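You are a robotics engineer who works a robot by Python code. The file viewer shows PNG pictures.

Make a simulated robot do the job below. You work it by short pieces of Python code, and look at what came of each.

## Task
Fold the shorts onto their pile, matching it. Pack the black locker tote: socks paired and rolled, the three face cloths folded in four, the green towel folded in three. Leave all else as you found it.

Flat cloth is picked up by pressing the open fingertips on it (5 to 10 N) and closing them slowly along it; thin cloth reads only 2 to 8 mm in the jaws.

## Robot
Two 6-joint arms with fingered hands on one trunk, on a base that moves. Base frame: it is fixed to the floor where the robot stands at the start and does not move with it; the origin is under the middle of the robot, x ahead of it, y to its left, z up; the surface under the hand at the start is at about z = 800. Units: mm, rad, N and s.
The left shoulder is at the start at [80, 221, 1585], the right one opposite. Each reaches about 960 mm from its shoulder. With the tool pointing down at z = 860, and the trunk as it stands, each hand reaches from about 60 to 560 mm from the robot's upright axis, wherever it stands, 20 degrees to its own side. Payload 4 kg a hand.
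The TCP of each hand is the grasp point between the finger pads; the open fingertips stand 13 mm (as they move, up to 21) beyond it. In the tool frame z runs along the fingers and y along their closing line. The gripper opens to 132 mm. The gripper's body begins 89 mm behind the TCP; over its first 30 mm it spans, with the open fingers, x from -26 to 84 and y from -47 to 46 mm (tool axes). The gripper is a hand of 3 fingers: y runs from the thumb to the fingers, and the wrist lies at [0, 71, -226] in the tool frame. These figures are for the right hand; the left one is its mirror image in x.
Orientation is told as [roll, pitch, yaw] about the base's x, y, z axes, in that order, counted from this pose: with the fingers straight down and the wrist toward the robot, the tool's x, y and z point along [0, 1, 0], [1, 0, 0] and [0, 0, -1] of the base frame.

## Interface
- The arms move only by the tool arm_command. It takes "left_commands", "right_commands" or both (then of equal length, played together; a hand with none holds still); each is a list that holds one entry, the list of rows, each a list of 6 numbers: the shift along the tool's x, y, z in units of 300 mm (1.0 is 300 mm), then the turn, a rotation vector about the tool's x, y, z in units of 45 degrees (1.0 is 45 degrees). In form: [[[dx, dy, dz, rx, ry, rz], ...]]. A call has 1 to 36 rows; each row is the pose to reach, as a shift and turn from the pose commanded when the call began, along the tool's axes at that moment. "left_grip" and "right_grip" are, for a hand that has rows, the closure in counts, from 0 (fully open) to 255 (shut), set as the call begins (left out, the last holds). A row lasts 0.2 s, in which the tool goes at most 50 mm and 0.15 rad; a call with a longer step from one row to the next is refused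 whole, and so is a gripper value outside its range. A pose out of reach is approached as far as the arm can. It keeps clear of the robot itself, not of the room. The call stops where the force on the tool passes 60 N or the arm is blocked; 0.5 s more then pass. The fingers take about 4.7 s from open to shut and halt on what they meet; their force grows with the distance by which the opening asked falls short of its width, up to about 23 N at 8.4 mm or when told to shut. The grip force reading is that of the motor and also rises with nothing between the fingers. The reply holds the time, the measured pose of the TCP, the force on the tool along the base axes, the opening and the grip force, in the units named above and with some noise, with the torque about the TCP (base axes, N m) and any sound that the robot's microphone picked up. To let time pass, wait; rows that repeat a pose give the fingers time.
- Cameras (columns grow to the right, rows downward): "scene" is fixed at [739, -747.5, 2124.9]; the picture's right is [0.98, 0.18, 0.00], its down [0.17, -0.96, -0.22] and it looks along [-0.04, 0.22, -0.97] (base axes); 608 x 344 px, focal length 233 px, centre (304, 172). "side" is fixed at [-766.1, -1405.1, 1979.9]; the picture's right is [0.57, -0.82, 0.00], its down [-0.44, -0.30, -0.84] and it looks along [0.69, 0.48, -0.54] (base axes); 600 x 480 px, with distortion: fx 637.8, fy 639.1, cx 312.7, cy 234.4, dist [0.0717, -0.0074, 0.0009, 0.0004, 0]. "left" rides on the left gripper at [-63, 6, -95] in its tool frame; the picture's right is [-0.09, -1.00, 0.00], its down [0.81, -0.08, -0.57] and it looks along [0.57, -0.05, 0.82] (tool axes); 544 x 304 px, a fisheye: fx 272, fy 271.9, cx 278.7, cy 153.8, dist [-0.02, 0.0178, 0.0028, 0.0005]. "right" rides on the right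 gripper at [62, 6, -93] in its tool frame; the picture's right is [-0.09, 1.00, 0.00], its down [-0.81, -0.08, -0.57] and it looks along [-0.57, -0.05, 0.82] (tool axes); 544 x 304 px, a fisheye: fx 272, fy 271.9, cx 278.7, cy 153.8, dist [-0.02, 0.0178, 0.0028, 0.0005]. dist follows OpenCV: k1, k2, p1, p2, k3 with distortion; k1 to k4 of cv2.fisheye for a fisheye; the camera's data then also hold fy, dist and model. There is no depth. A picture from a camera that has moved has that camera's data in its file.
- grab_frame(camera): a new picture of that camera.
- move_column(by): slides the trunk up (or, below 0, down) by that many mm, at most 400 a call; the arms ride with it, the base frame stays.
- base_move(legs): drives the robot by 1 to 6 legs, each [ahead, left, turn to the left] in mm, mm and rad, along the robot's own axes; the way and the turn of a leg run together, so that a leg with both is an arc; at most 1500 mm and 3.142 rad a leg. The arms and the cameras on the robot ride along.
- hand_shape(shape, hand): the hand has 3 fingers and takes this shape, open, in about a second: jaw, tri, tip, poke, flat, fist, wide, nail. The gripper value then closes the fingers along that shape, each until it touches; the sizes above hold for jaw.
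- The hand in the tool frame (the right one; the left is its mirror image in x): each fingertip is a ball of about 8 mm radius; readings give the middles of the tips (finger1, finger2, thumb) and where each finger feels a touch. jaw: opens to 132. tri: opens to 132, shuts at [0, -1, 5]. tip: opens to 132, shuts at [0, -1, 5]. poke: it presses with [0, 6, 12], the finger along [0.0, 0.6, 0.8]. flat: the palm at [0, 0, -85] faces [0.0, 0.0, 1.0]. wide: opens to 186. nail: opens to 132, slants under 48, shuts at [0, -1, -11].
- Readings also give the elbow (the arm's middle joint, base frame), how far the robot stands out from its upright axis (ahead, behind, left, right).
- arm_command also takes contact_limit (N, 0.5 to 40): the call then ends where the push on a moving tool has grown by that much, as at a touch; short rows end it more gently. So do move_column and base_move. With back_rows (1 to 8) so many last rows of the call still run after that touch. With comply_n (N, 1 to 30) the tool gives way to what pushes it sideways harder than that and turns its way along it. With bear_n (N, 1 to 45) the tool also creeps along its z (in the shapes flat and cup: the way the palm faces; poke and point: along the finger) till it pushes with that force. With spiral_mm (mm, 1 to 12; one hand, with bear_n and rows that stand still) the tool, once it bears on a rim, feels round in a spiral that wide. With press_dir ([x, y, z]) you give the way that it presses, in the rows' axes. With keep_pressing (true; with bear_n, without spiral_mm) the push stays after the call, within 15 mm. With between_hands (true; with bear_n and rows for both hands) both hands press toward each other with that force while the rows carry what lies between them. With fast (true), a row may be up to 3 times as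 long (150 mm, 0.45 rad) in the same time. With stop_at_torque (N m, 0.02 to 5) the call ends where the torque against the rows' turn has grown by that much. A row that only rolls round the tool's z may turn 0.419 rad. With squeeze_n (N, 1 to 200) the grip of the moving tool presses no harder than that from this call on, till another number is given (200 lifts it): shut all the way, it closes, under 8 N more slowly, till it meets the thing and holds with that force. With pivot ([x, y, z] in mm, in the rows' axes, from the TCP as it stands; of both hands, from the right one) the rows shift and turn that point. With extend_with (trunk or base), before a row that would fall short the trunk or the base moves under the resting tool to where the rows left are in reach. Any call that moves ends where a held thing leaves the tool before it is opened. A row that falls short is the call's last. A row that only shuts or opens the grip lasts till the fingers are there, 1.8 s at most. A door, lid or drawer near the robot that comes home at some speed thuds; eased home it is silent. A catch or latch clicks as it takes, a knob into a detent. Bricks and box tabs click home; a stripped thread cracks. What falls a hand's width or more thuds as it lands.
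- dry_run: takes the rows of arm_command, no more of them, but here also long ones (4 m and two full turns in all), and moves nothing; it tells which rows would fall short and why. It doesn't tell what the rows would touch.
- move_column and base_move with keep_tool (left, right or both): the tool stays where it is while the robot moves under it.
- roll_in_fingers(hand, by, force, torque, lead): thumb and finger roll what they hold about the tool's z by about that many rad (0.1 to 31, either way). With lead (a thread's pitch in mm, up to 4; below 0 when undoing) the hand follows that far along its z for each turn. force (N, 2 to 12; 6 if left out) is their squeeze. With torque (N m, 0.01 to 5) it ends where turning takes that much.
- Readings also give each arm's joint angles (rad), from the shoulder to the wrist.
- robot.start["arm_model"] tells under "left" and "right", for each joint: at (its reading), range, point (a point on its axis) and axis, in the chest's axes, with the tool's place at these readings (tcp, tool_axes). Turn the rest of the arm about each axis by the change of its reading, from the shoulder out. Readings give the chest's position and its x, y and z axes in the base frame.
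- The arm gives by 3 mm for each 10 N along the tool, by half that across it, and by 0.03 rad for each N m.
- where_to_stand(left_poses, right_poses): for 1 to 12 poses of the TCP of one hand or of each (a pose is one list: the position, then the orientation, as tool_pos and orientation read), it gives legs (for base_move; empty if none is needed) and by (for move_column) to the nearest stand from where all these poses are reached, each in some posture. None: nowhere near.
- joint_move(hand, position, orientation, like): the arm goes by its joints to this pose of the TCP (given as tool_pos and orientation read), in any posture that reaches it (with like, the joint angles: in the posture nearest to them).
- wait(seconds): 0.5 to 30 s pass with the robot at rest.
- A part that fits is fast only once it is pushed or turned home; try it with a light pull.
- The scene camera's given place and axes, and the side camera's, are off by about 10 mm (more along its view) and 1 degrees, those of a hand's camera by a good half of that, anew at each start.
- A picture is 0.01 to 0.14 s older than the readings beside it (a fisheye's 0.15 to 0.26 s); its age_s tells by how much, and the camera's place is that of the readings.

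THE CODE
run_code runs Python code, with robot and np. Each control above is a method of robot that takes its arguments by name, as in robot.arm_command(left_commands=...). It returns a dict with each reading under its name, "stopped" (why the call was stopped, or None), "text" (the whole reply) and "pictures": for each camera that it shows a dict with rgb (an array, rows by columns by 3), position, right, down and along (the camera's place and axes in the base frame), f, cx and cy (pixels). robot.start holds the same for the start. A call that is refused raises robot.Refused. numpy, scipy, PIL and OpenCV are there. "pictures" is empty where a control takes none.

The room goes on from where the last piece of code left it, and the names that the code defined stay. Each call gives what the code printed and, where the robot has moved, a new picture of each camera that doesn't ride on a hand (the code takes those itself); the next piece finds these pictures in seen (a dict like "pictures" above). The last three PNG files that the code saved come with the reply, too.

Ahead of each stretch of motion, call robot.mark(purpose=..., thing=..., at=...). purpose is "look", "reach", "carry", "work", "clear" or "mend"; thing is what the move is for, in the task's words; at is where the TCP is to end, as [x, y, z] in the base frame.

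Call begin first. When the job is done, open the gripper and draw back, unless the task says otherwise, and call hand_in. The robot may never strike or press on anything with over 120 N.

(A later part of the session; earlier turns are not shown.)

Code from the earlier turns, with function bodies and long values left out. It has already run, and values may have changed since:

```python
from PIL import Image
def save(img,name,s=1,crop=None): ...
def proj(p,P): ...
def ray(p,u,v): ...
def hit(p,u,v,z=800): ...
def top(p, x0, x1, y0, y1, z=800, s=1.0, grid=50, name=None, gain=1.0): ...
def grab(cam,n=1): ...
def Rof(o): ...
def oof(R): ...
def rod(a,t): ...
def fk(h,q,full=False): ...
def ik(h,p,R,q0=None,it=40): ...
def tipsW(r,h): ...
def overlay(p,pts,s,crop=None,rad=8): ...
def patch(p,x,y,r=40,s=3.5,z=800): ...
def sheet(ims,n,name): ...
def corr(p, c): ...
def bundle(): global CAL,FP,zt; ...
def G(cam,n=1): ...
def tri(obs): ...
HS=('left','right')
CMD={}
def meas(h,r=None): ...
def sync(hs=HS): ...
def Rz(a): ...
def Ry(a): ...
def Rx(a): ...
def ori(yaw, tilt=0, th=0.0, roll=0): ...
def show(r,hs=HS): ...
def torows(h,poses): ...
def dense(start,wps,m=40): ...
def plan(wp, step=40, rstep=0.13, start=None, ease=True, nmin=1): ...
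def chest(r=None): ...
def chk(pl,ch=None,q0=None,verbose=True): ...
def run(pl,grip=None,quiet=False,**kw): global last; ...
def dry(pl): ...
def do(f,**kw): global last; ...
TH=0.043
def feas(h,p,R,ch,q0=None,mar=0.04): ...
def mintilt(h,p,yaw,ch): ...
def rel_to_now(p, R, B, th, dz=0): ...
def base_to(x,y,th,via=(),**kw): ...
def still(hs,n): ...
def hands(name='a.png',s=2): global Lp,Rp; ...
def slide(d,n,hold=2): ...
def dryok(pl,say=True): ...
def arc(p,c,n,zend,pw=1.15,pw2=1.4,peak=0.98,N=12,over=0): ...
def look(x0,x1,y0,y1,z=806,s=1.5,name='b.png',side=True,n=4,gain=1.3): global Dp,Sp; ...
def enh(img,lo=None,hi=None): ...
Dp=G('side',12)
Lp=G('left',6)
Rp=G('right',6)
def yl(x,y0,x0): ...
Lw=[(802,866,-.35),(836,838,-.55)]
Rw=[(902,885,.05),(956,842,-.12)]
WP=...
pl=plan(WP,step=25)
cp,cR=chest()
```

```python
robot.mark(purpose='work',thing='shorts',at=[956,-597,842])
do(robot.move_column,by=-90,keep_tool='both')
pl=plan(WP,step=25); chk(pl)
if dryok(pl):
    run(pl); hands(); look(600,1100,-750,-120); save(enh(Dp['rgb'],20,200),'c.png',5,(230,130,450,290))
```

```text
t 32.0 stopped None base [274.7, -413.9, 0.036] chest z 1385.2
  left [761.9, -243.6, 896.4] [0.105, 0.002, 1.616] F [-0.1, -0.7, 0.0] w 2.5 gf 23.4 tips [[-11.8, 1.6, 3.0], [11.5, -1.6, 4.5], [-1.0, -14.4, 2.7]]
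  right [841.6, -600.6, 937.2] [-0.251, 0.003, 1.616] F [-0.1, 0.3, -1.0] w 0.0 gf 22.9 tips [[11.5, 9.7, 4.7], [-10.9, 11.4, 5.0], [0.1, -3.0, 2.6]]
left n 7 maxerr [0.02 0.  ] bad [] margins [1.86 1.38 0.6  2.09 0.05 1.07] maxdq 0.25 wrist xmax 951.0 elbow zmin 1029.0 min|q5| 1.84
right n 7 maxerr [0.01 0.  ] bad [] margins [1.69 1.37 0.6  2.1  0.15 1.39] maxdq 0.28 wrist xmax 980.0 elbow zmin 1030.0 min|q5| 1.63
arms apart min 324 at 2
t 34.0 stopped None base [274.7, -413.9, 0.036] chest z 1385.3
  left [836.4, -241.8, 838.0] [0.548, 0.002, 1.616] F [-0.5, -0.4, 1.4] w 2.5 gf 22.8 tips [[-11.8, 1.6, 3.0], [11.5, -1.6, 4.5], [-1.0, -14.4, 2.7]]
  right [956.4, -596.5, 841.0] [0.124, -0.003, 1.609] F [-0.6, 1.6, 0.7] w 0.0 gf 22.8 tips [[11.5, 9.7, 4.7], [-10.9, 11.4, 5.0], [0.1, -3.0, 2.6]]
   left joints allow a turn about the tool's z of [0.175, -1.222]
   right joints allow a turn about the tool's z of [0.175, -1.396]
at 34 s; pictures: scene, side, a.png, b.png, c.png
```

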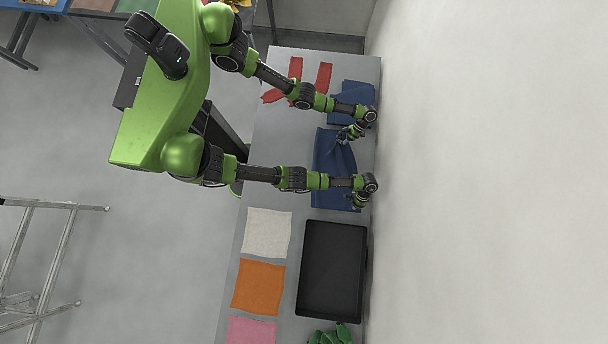

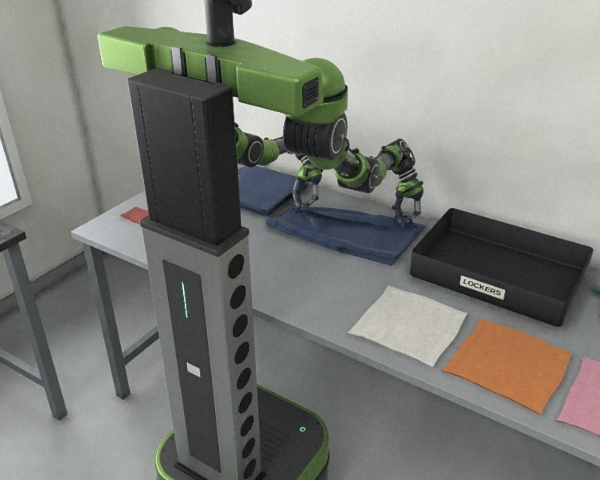

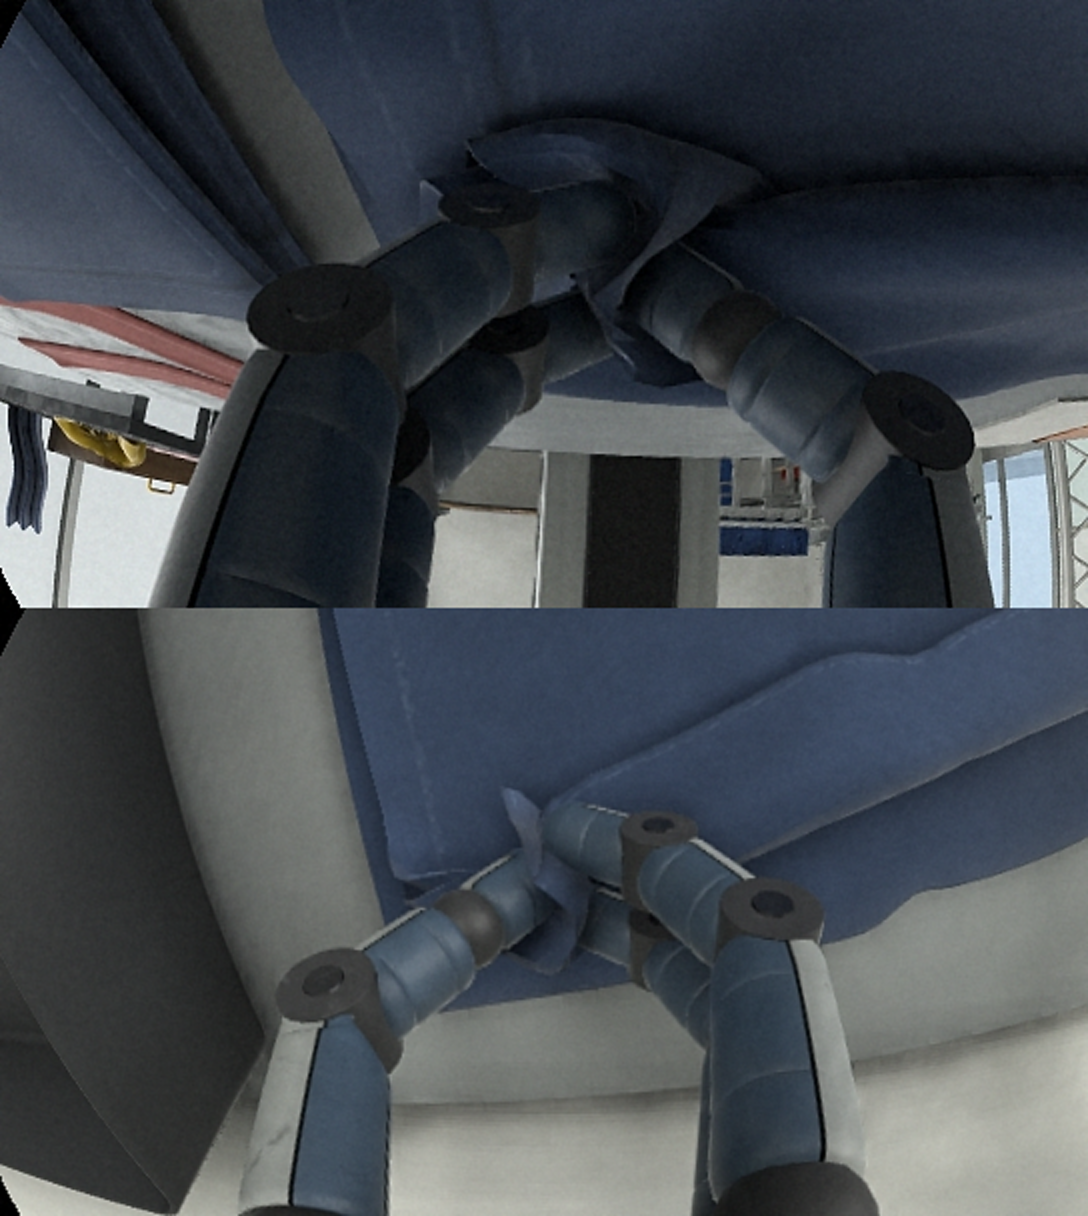

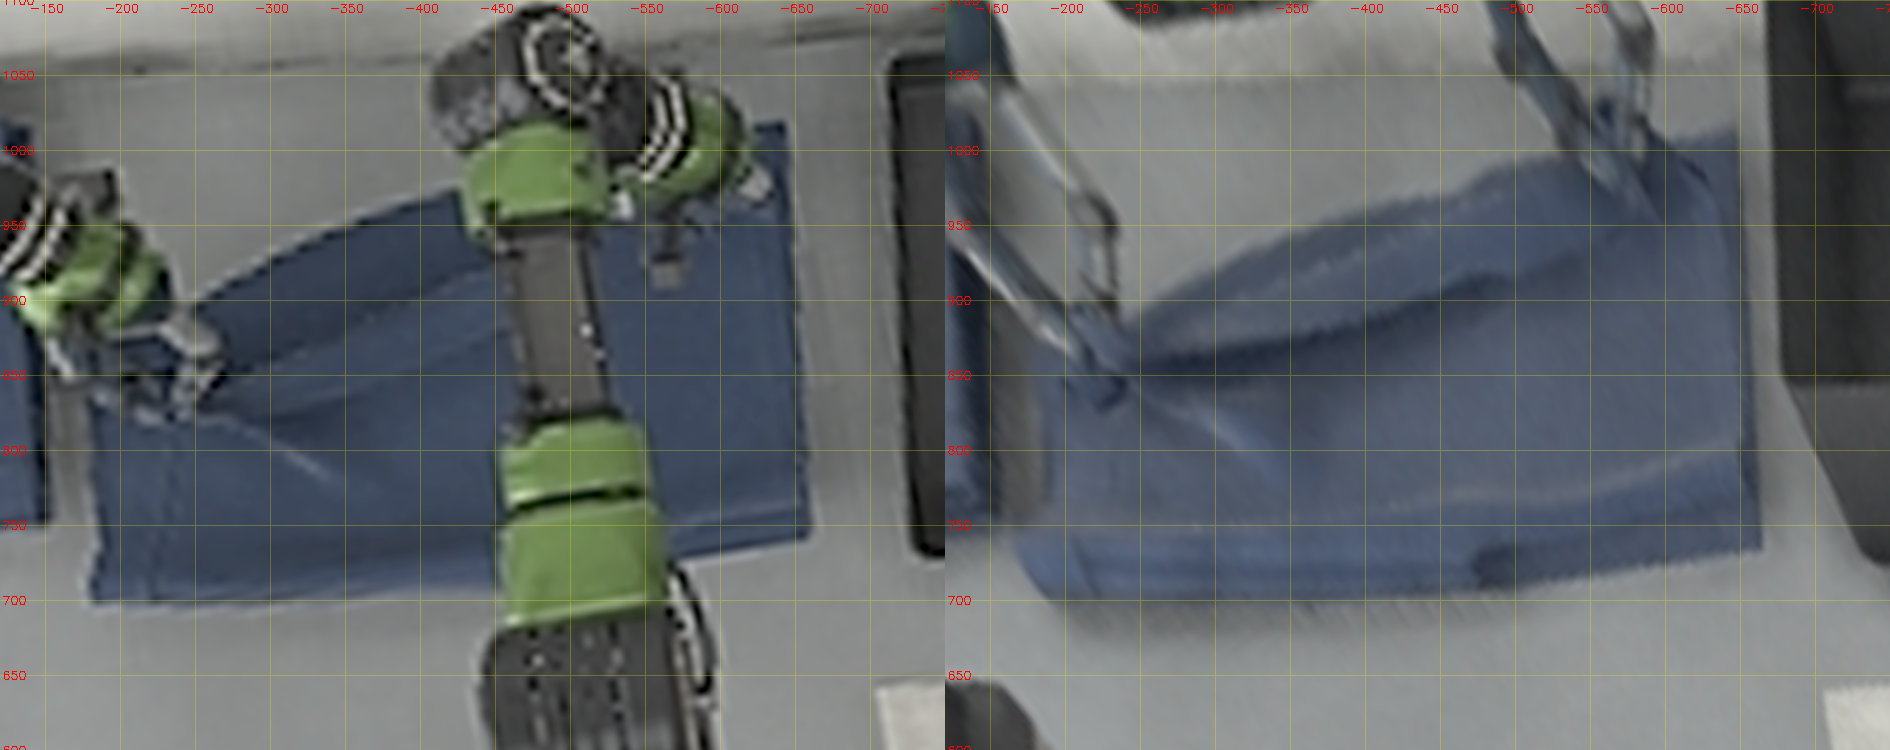

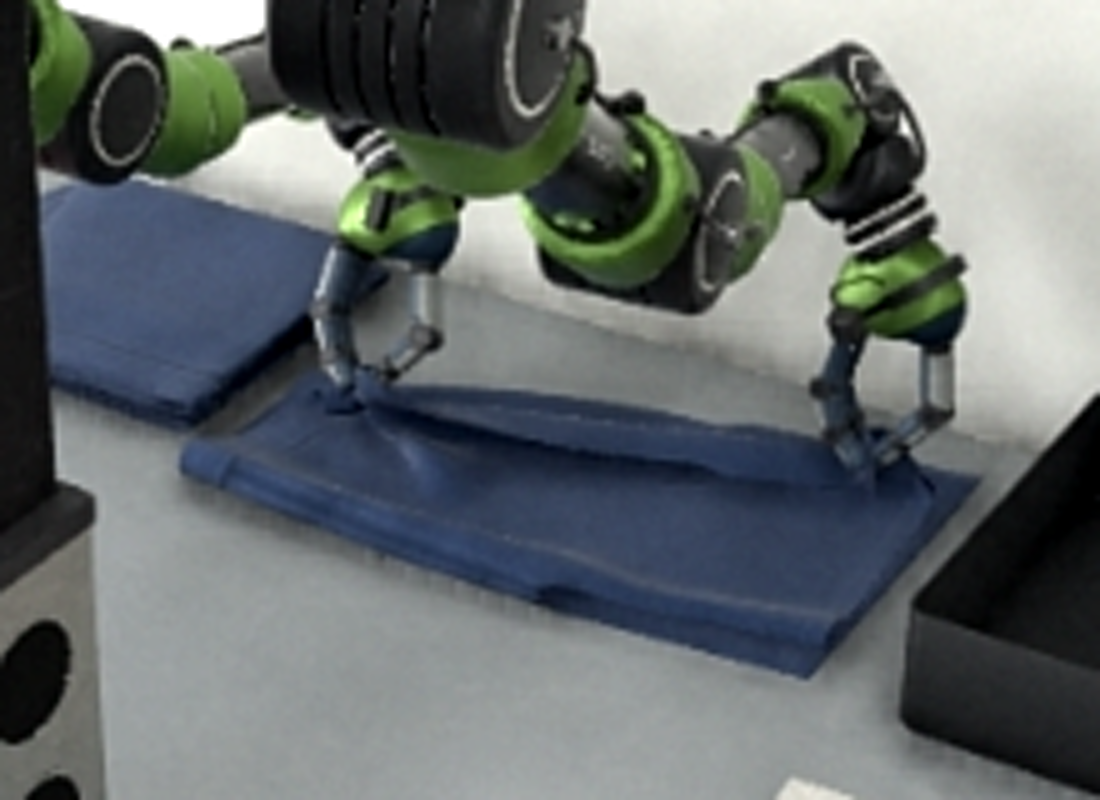

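```python
robot.mark(purpose='clear',thing='shorts',at=[950,-597,920])
pL,RL=CMD['left'];pR,RR=CMD['right']
a=slide({'left':[3,4,4],'right':[3,-4,4]},5,0)
b=plan({'left':[(pL+[22,8,35],ori(np.pi/2,-.3,TH)),(pL+[25,8,75],ori(np.pi/2,0.1,TH))],'right':[(pR+[15,-6,35],ori(np.pi/2,.05,TH)),(pR+[15,-6,80],ori(np.pi/2,.25,TH))]},step=15,start={h:a[h][-1] for h in HS})
pl={h:a[h]+b[h] for h in HS}; chk(pl)
if dryok(pl):
    run(pl,grip={'left':150,'right':150}); hands(); look(600,1100,-750,-120); save(enh(Dp['rgb'],20,200),'c.png',5,(230,130,450,290))
```

```text
left n 12 maxerr [0.02 0.  ] bad [] margins [1.86 1.42 0.61 2.12 0.13 1.16] maxdq 0.18 wrist xmax 954.0 elbow zmin 1044.0 min|q5| 1.79
right n 12 maxerr [0.03 0.  ] bad [] margins [1.74 1.37 0.61 2.14 0.33 1.49] maxdq 0.13 wrist xmax 983.0 elbow zmin 1080.0 min|q5| 1.64
arms apart min 328 at 11
t 37.4 stopped None base [274.7, -413.9, 0.036] chest z 1385.3
  left [861.0, -233.7, 912.4] [-0.101, -0.003, 1.611] F [0.0, -0.1, -0.8] w 54.7 gf 0.1 tips [[-11.6, 36.2, 5.8], [12.4, 35.0, 4.8], [0.7, -36.8, 4.5]]
  right [971.3, -603.2, 920.6] [-0.244, -0.002, 1.616] F [-0.8, -0.4, -0.7] w 55.2 gf 0.0 tips [[12.5, 34.9, 5.0], [-13.1, 35.2, 5.2], [-0.2, -37.4, 3.6]]
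   left joints allow a turn about the tool's z of [0.349, -1.222]
   right joints allow a turn about the tool's z of [0.524, -1.396]
at 37 s; pictures: scene, side, a.png, b.png, c.png
```

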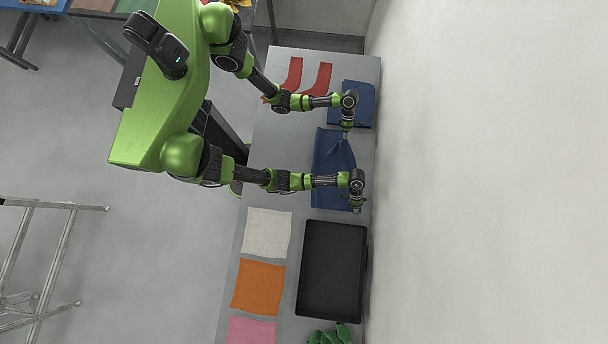

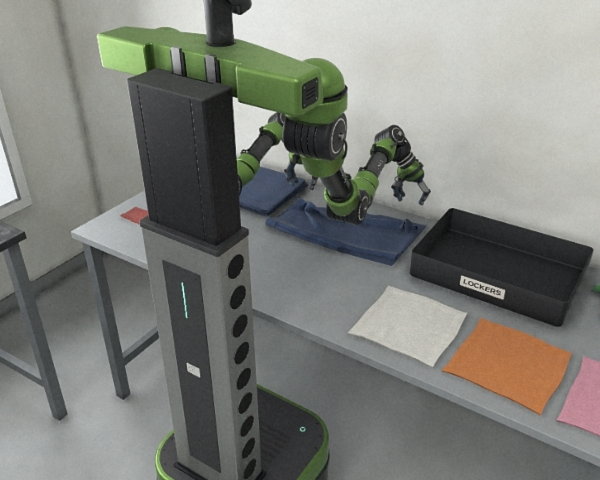

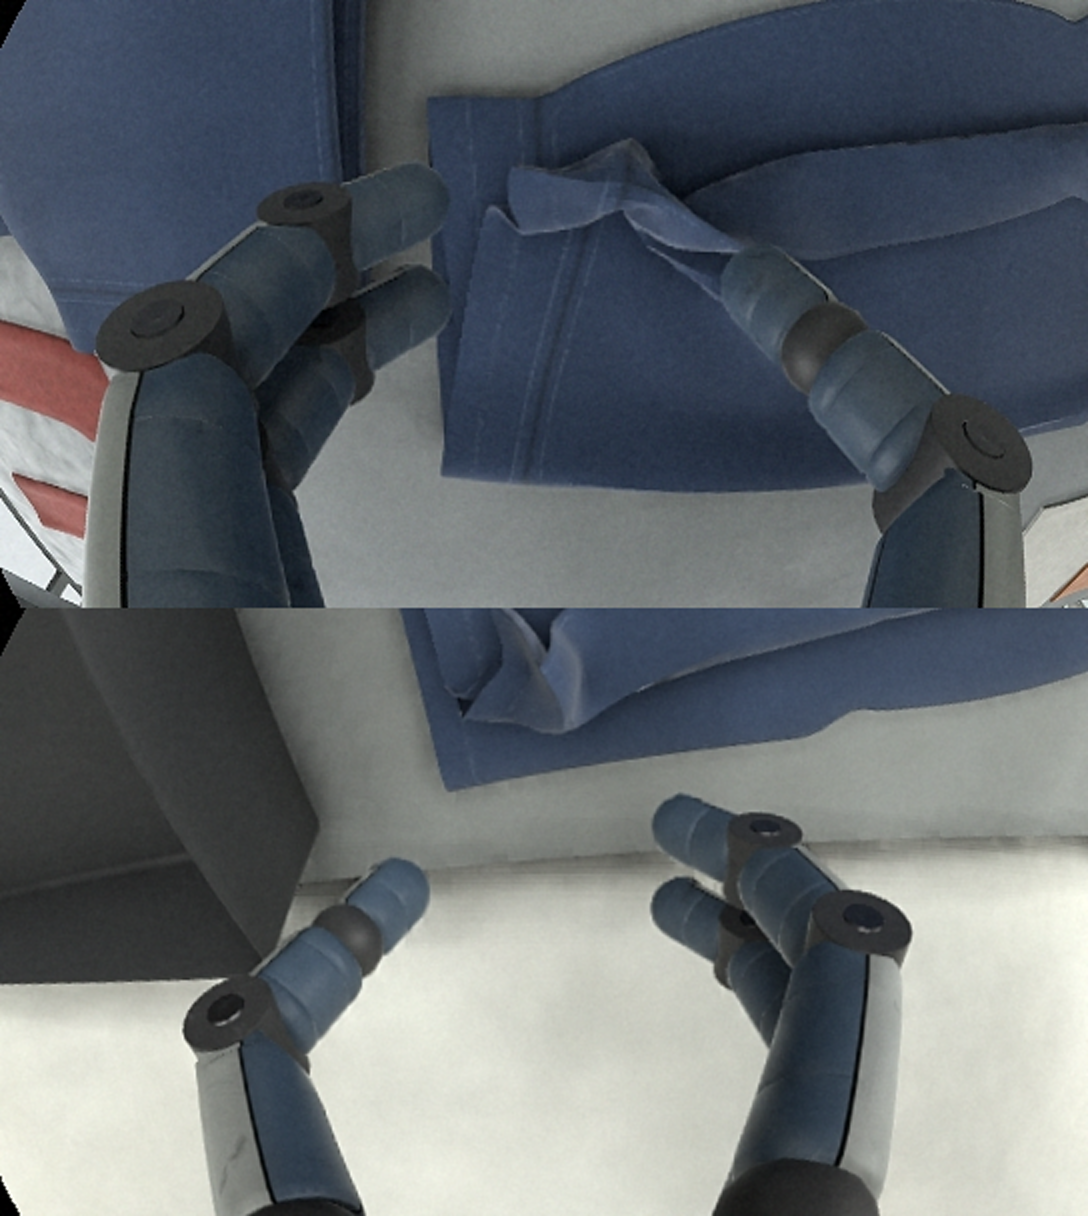

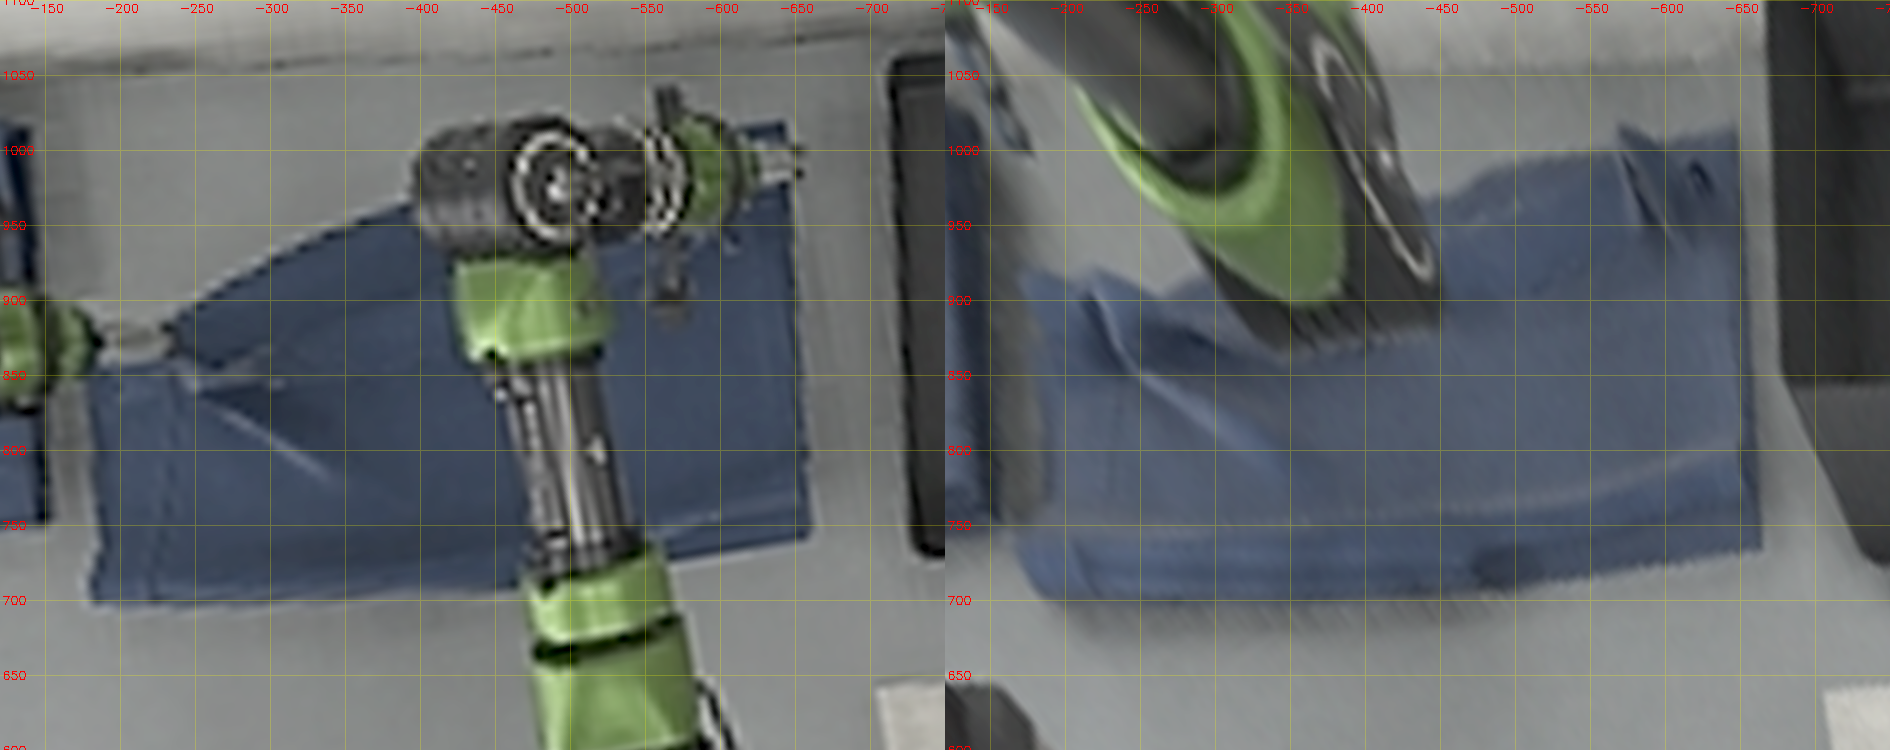

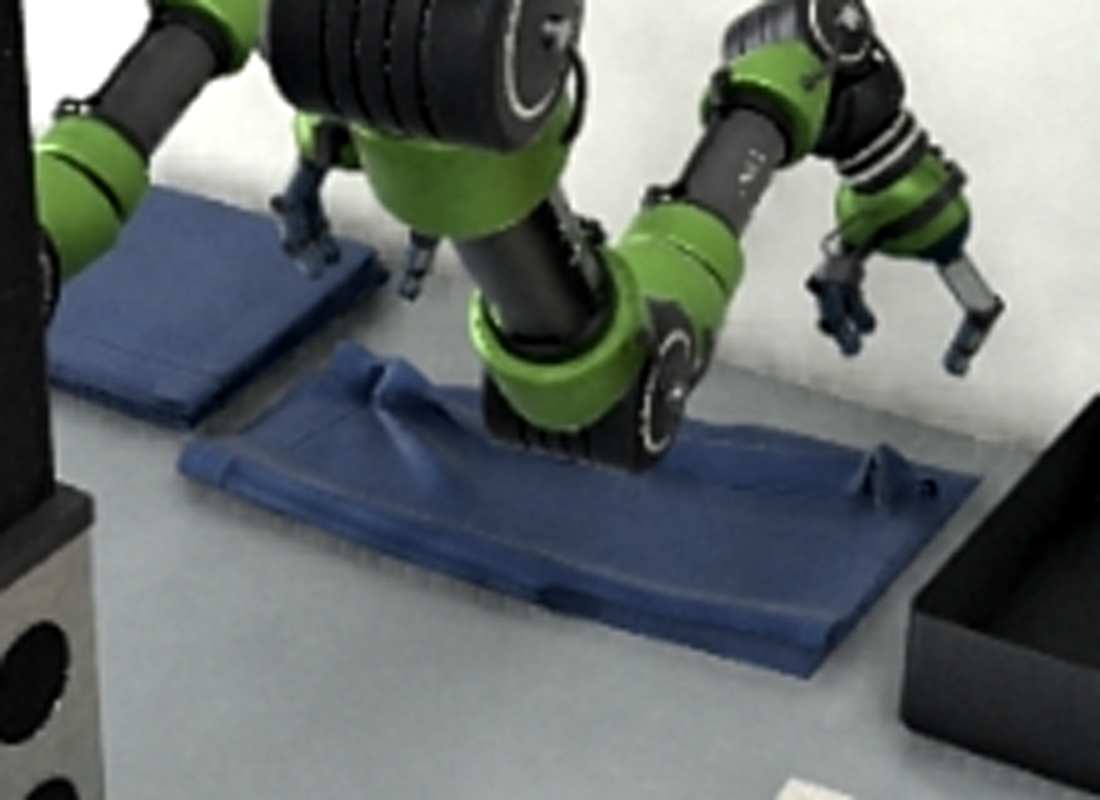

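```python
Lp=G('left',5); Rp=G('right',5); Sp=G('scene',10)
a=top(Lp,680,1060,-680,-150,z=818,s=2.2,gain=1.6); b=top(Rp,680,1060,-680,-150,z=818,s=2.2,gain=1.6)
Image.fromarray(a).save('a.png');Image.fromarray(b).save('b.png')
q=dict(Sp); q['rgb']=enh(Sp['rgb'],30,120); top(q,680,1060,-680,-150,z=818,s=2.2,name='c.png');
```

```text
at 37 s; pictures: a.png, b.png, c.png
```

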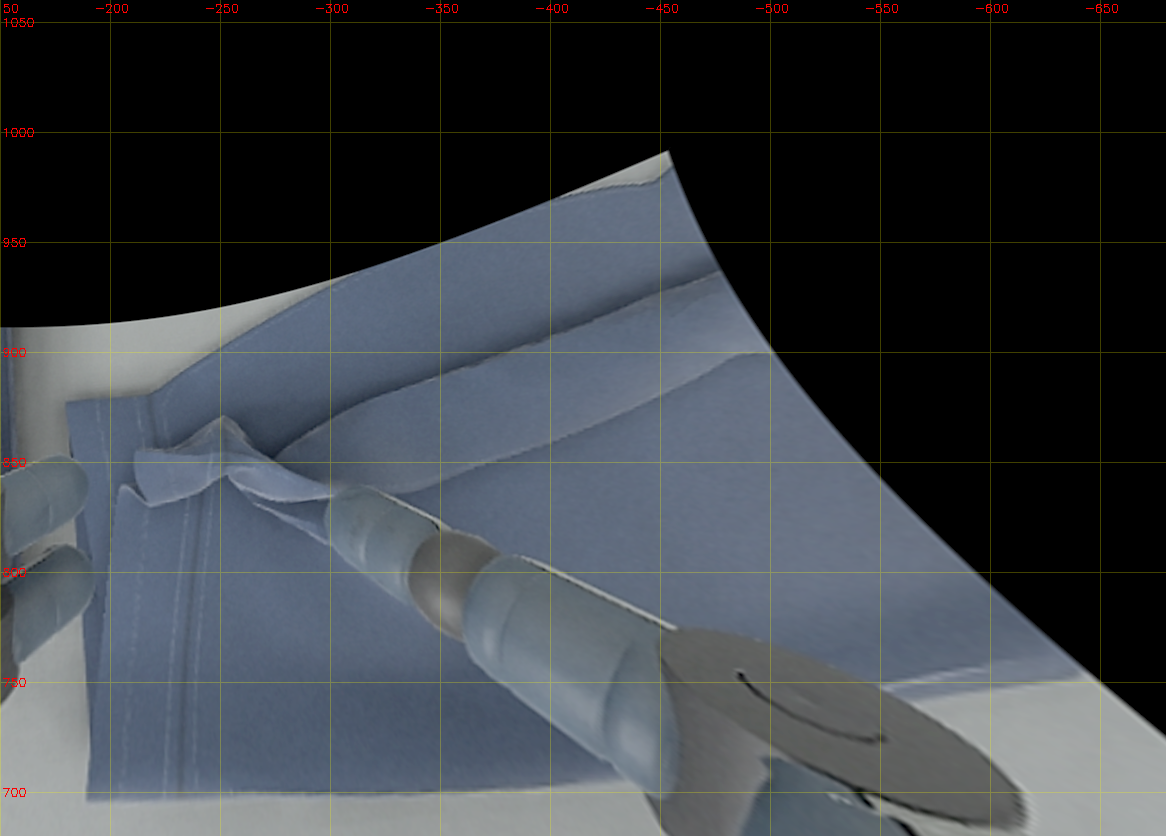

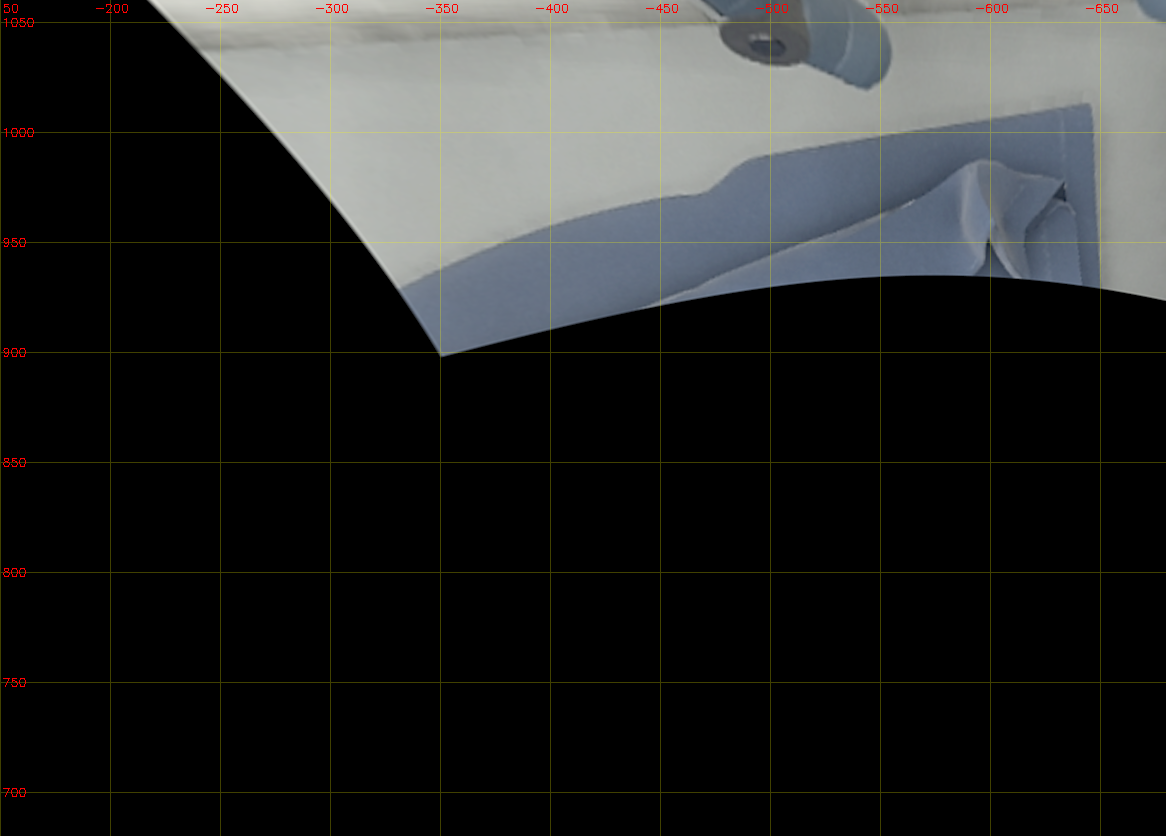

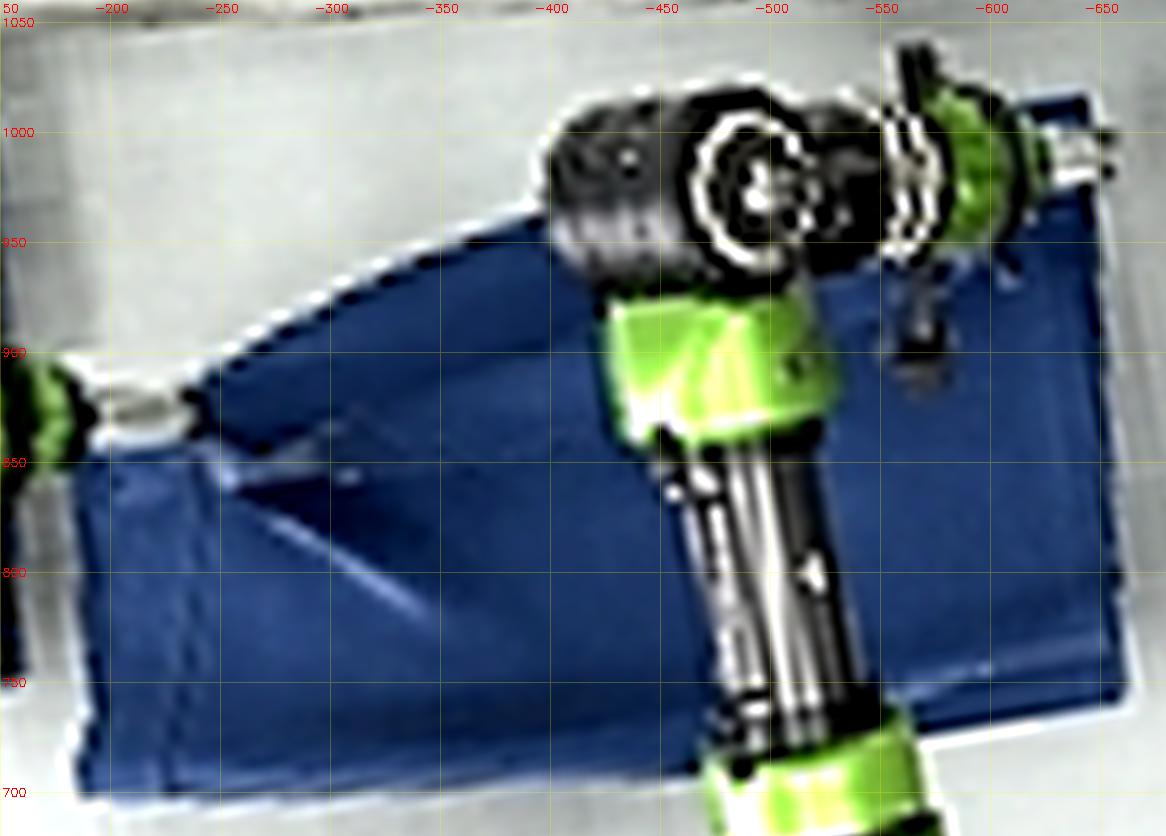

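```python
robot.mark(purpose='mend',thing='shorts',at=[1005,-548,822])
oL=lambda t:ori(np.pi/2+0.28,t,TH); oR=lambda t:ori(np.pi/2+0.2,t,TH)
a=plan({'left':[([800,-305,880],oL(.2)),([785,-318,835],oL(.1)),([792,-316,822],oL(.05))],
        'right':[([875,-552,885],oR(.2)),([852,-545,835],oR(.1)),([860,-545,822],oR(.05))]},step=30)
b=plan({'left':[([835,-305,821.5],oL(.03))],'right':[([905,-546,821.5],oR(.05))]},step=11,start={h:a[h][-1] for h in HS},ease=False)
c=plan({'left':[([925,-280,821],oL(.03)),([940,-278,850],oL(.1))],'right':[([1000,-548,821.5],oR(.12)),([1008,-548,850],oR(.22))]},step=11,start={h:b[h][-1] for h in HS},ease=False)
al={h:a[h]+b[h]+c[h] for h in HS}; chk(al)
if dryok(al):
    run({h:a[h]+b[h] for h in HS},grip={'left':72,'right':72})
    run(c,grip={'left':12,'right':12})
    hands(); look(600,1100,-750,-120); save(enh(Dp['rgb'],20,200),'c.png',5,(230,130,450,290))
```

```text
left n 26 maxerr [0. 0.] bad [] margins [1.67 1.2  0.7  2.15 0.25 0.97] maxdq 0.11 wrist xmax 899.0 elbow zmin 1013.0 min|q5| 1.33
right n 26 maxerr [0. 0.] bad [] margins [1.59 1.4  0.66 2.11 0.29 1.4 ] maxdq 0.09 wrist xmax 954.0 elbow zmin 1032.0 min|q5| 1.36
arms apart min 199 at 6
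t 40.4 stopped None base [274.7, -413.9, 0.036] chest z 1385.3
  left [835.2, -304.6, 821.0] [-0.031, 0.009, 1.894] F [-0.8, -0.6, 0.1] w 95.8 gf 0.1 tips [[-12.5, 55.2, 4.6], [11.5, 55.8, 5.3], [-0.2, -55.6, 3.7]]
  right [904.9, -545.8, 821.1] [-0.045, 0.005, 1.812] F [-0.7, -0.6, 0.5] w 94.4 gf 0.0 tips [[11.9, 55.0, 5.6], [-12.0, 54.4, 5.4], [-0.3, -56.7, 3.7]]
   left joints allow a turn about the tool's z of [1.047, -0.873]
   right joints allow a turn about the tool's z of [0.873, -1.396]
t 43.5 stopped None base [274.7, -413.9, 0.038] chest z 1385.3
  left [940.0, -278.2, 849.6] [-0.099, 0.024, 1.894] F [-0.1, -0.7, -1.1] w 126.8 gf 0.0 tips [[-12.2, 72.3, 5.7], [11.8, 70.9, 4.6], [-0.6, -72.0, 4.0]]
  right [1007.7, -548.3, 848.8] [-0.213, 0.038, 1.808] F [-0.3, -0.4, -0.7] w 126.1 gf 0.1 tips [[11.7, 71.0, 5.4], [-11.7, 70.9, 5.1], [-0.5, -72.6, 4.0]]
   left joints allow a turn about the tool's z of [5.061, -0.873]
   right joints allow a turn about the tool's z of [0.873, -1.222]
at 44 s; pictures: scene, side, a.png, b.png, c.png
```

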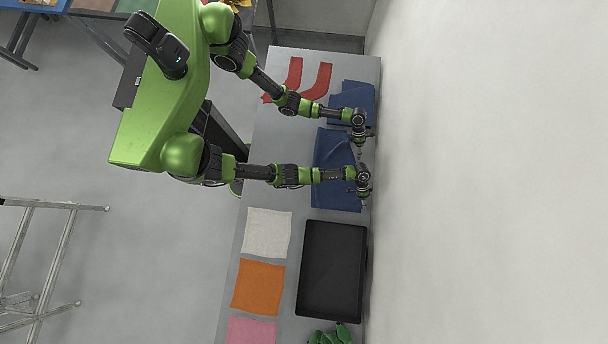

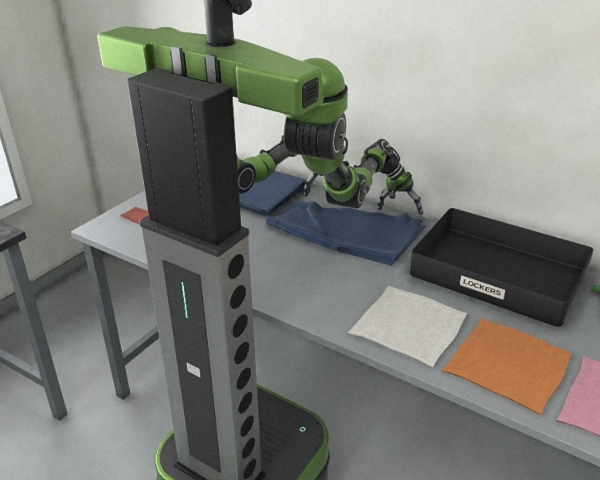

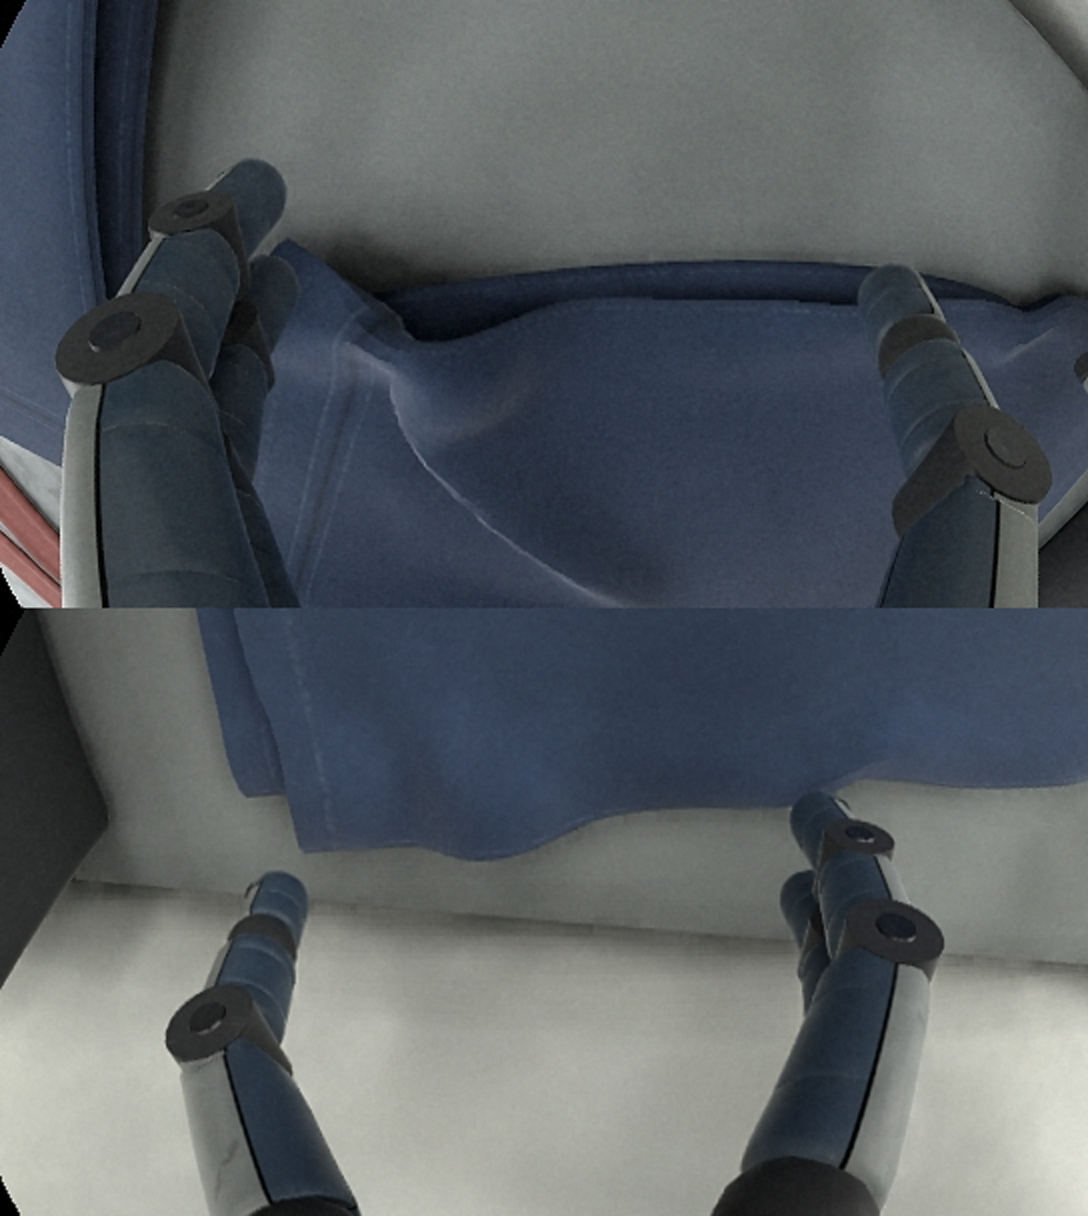

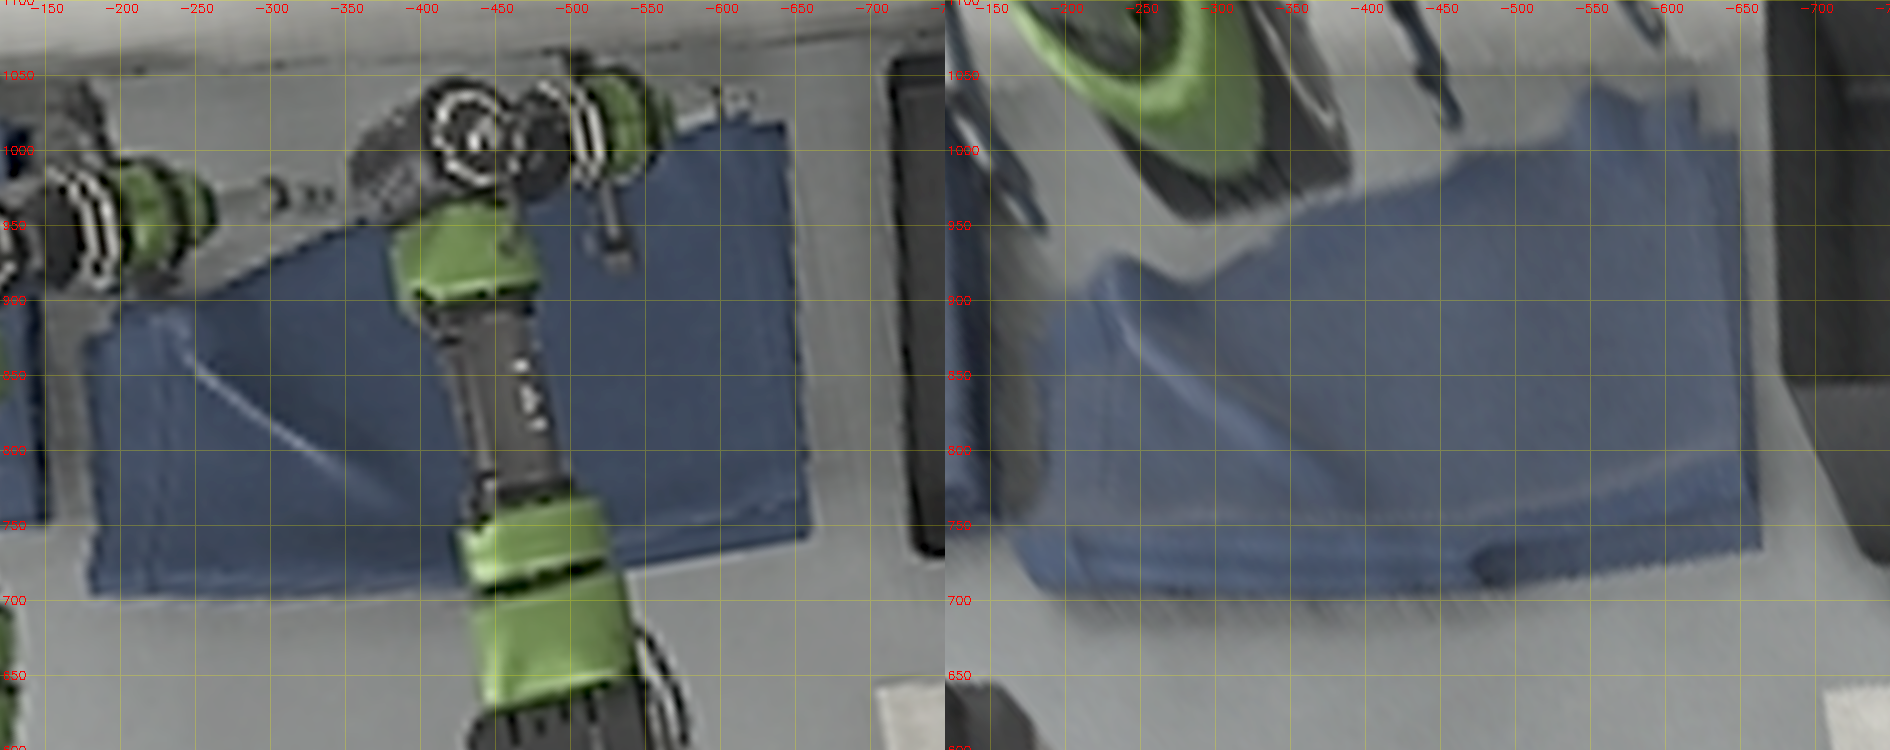

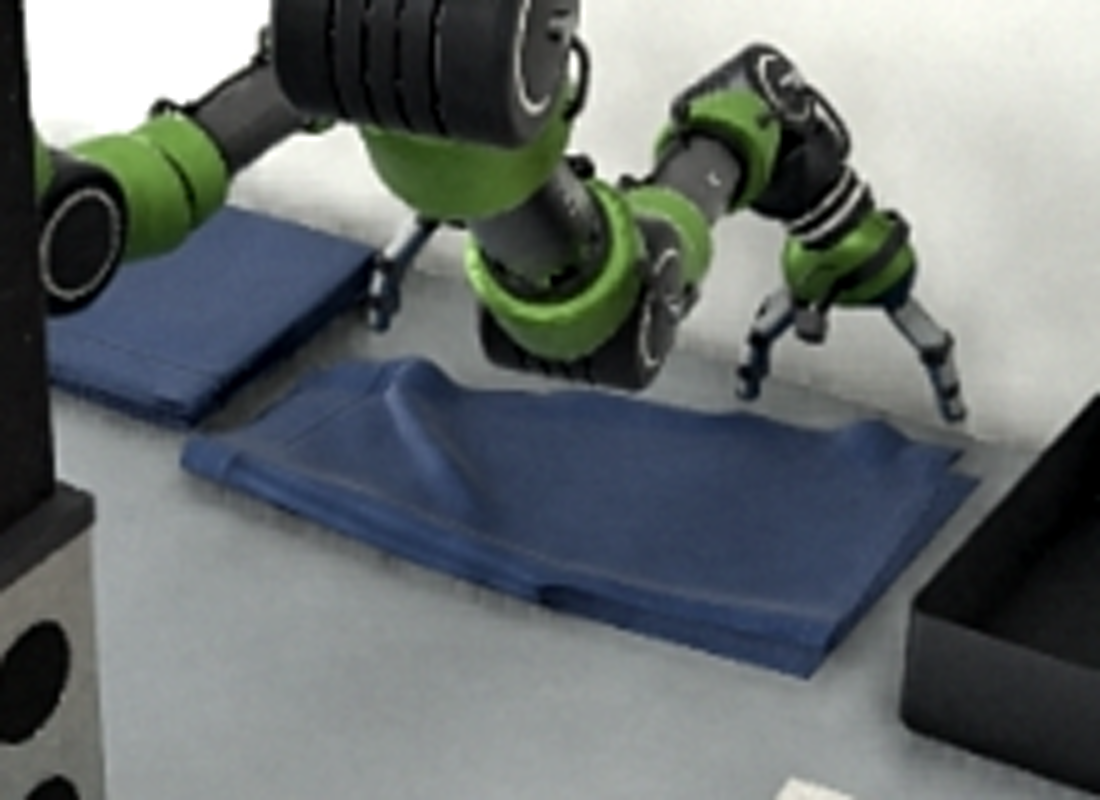

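```python
def CH(x,y,th,z): return (np.array([x-3*np.cos(th),y-3*np.sin(th),z]),Rz(th))
def xf(p,R,b0,b1,dz=0):
    M=Rz(b1[2]-b0[2]); return M@(np.array(p,float)-[b0[0],b0[1],0])+[b1[0],b1[1],dz], M@R
def seed(h,yaw): return np.array([0,0.3,1.3,0.5*np.sign(yaw)*(1 if h=='left' else -1),-1.3,yaw*(1 if h=='left' else -1)*0.85])
B2=(278,-265,-0.35)
pk={'left':(np.array([948,-441,820.]),ori(np.pi/2,0,TH)),'right':(np.array([738,-450,820.]),ori(np.pi/2,0,TH))}
for B in (B2,(280,-320,-0.3),(275,-200,-0.4)):
    print(B); r_=chk({h:[pk[h],(pk[h][0]+[0,0,50],pk[h][1])] for h in HS},CH(*B,1385),{h:seed(h,1.9) for h in HS})
print('final')
for B,cz in (((295,-130,0.0),1385),((295,-130,-0.15),1385),((295,-130,-0.1),1430),((295,-180,-0.1),1430)):
  for yw in (2.75,3.05):
    pl={h:[(np.array([x-y*TH,y,z]),ori(yw,t,TH)) for x,z,t in ((730,1110,.5),(800,1040,.45),(900,940,.4),(978,855,.35))] for h,y in (('left',95),('right',-115))}
    print(B,cz,yw); r_=chk(pl,CH(*B,cz),{h:seed(h,2.8) for h in HS})
```

```text
(278, -265, -0.35)
left n 2 maxerr [0. 0.] bad [] margins [1.71 1.51 0.79 2.22 0.71 0.95] maxdq 0.19 wrist xmax 945.0 elbow zmin 1106.0 min|q5| 1.16
right n 2 maxerr [0.02 0.  ] bad [] margins [1.27 1.41 0.99 2.13 0.09 1.4 ] maxdq 0.13 wrist xmax 735.0 elbow zmin 1033.0 min|q5| 1.81
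arms apart min 111 at 1
(280, -320, -0.3)
left n 2 maxerr [0.01 0.  ] bad [] margins [1.74 1.57 0.9  2.21 0.64 0.99] maxdq 0.17 wrist xmax 945.0 elbow zmin 1093.0 min|q5| 1.25
right n 2 maxerr [0.02 0.  ] bad [] margins [1.2  1.43 1.   2.13 0.01 1.49] maxdq 0.13 wrist xmax 735.0 elbow zmin 1035.0 min|q5| 1.89
arms apart min 95 at 1
(275, -200, -0.4)
left n 2 maxerr [0.02 0.  ] bad [] margins [1.68 1.37 0.55 2.21 0.82 0.92] maxdq 0.25 wrist xmax 945.0 elbow zmin 1133.0 min|q5| 1.02
right n 2 maxerr [0.02 0.  ] bad [] margins [1.36 1.42 1.   2.14 0.18 1.3 ] maxdq 0.13 wrist xmax 735.0 elbow zmin 1034.0 min|q5| 1.72
arms apart min 127 at 1
final
(295, -130, 0.0) 1385 2.75
left n 4 maxerr [72.94  0.19] bad [0] margins [1.75 0.96 0.   2.48 0.58 0.25] maxdq 0.47 wrist xmax 834.0 elbow zmin 1008.0 min|q5| 0.75
right n 4 maxerr [0. 0.] bad [] margins [0.96 1.3  0.2  1.87 0.35 0.62] maxdq 0.51 wrist xmax 843.0 elbow zmin 1021.0 min|q5| 0.92
arms apart min 206 at 3
(295, -130, 0.0) 1385 3.05
left n 4 maxerr [79.18  0.2 ] bad [0, 1, 2, 3] margins [1.85 0.94 0.   2.82 0.65 0.  ] maxdq 0.47 wrist xmax 830.0 elbow zmin 1009.0 min|q5| 0.68
right n 4 maxerr [0. 0.] bad [] margins [1.   1.26 0.15 2.05 0.47 0.37] maxdq 0.5 wrist xmax 839.0 elbow zmin 1017.0 min|q5| 0.76
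arms apart min 210 at 3
(295, -130, -0.15) 1385 2.75
left n 4 maxerr [110.09   0.28] bad [0] margins [1.49 0.84 0.   2.44 0.59 0.32] maxdq 0.46 wrist xmax 834.0 elbow zmin 1009.0 min|q5| 0.79
right n 4 maxerr [0.02 0.  ] bad [] margins [0.87 1.36 0.28 1.92 0.39 0.62] maxdq 0.57 wrist xmax 843.0 elbow zmin 1027.0 min|q5| 0.86
arms apart min 206 at 2
(295, -130, -0.15) 1385 3.05
left n 4 maxerr [122.51   0.3 ] bad [0, 1] margins [1.61 0.8  0.   2.74 0.69 0.  ] maxdq 0.46 wrist xmax 830.0 elbow zmin 1009.0 min|q5| 0.71
right n 4 maxerr [0.01 0.  ] bad [] margins [0.91 1.32 0.23 2.1  0.52 0.37] maxdq 0.55 wrist xmax 839.0 elbow zmin 1022.0 min|q5| 0.7
arms apart min 210 at 3
(295, -130, -0.1) 1430 2.75
left n 4 maxerr [66.29  0.15] bad [0] margins [1.58 0.76 0.   2.41 0.79 0.38] maxdq 0.49 wrist xmax 834.0 elbow zmin 1054.0 min|q5| 0.66
right n 4 maxerr [0. 0.] bad [] margins [0.9  1.25 0.31 1.91 0.46 0.74] maxdq 0.63 wrist xmax 843.0 elbow zmin 1061.0 min|q5| 0.79
arms apart min 206 at 3
(295, -130, -0.1) 1430 3.05
left n 4 maxerr [72.91  0.16] bad [0, 1, 2] margins [1.7  0.73 0.   2.77 0.89 0.  ] maxdq 0.48 wrist xmax 830.0 elbow zmin 1054.0 min|q5| 0.57
right n 4 maxerr [0. 0.] bad [] margins [0.94 1.2  0.26 2.07 0.61 0.48] maxdq 0.6 wrist xmax 839.0 elbow zmin 1058.0 min|q5| 0.61
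arms apart min 210 at 3
(295, -180, -0.1) 1430 2.75
left n 4 maxerr [45.99  0.11] bad [0] margins [1.32 0.83 0.   2.23 0.68 0.54] maxdq 0.49 wrist xmax 834.0 elbow zmin 1055.0 min|q5| 0.71
right n 4 maxerr [0. 0.] bad [] margins [0.82 1.34 0.43 1.82 0.43 0.8 ] maxdq 0.72 wrist xmax 843.0 elbow zmin 1069.0 min|q5| 0.8
arms apart min 204 at 1
(295, -180, -0.1) 1430 3.05
left n 4 maxerr [59.12  0.14] bad [0] margins [1.42 0.78 0.   2.49 0.83 0.16] maxdq 0.48 wrist xmax 830.0 elbow zmin 1054.0 min|q5| 0.58
right n 4 maxerr [0. 0.] bad [] margins [0.84 1.29 0.37 1.95 0.58 0.54] maxdq 0.67 wrist xmax 839.0 elbow zmin 1065.0 min|q5| 0.62
arms apart min 207 at 1
at 44 s; pictures: none, as the robot has not moved
```

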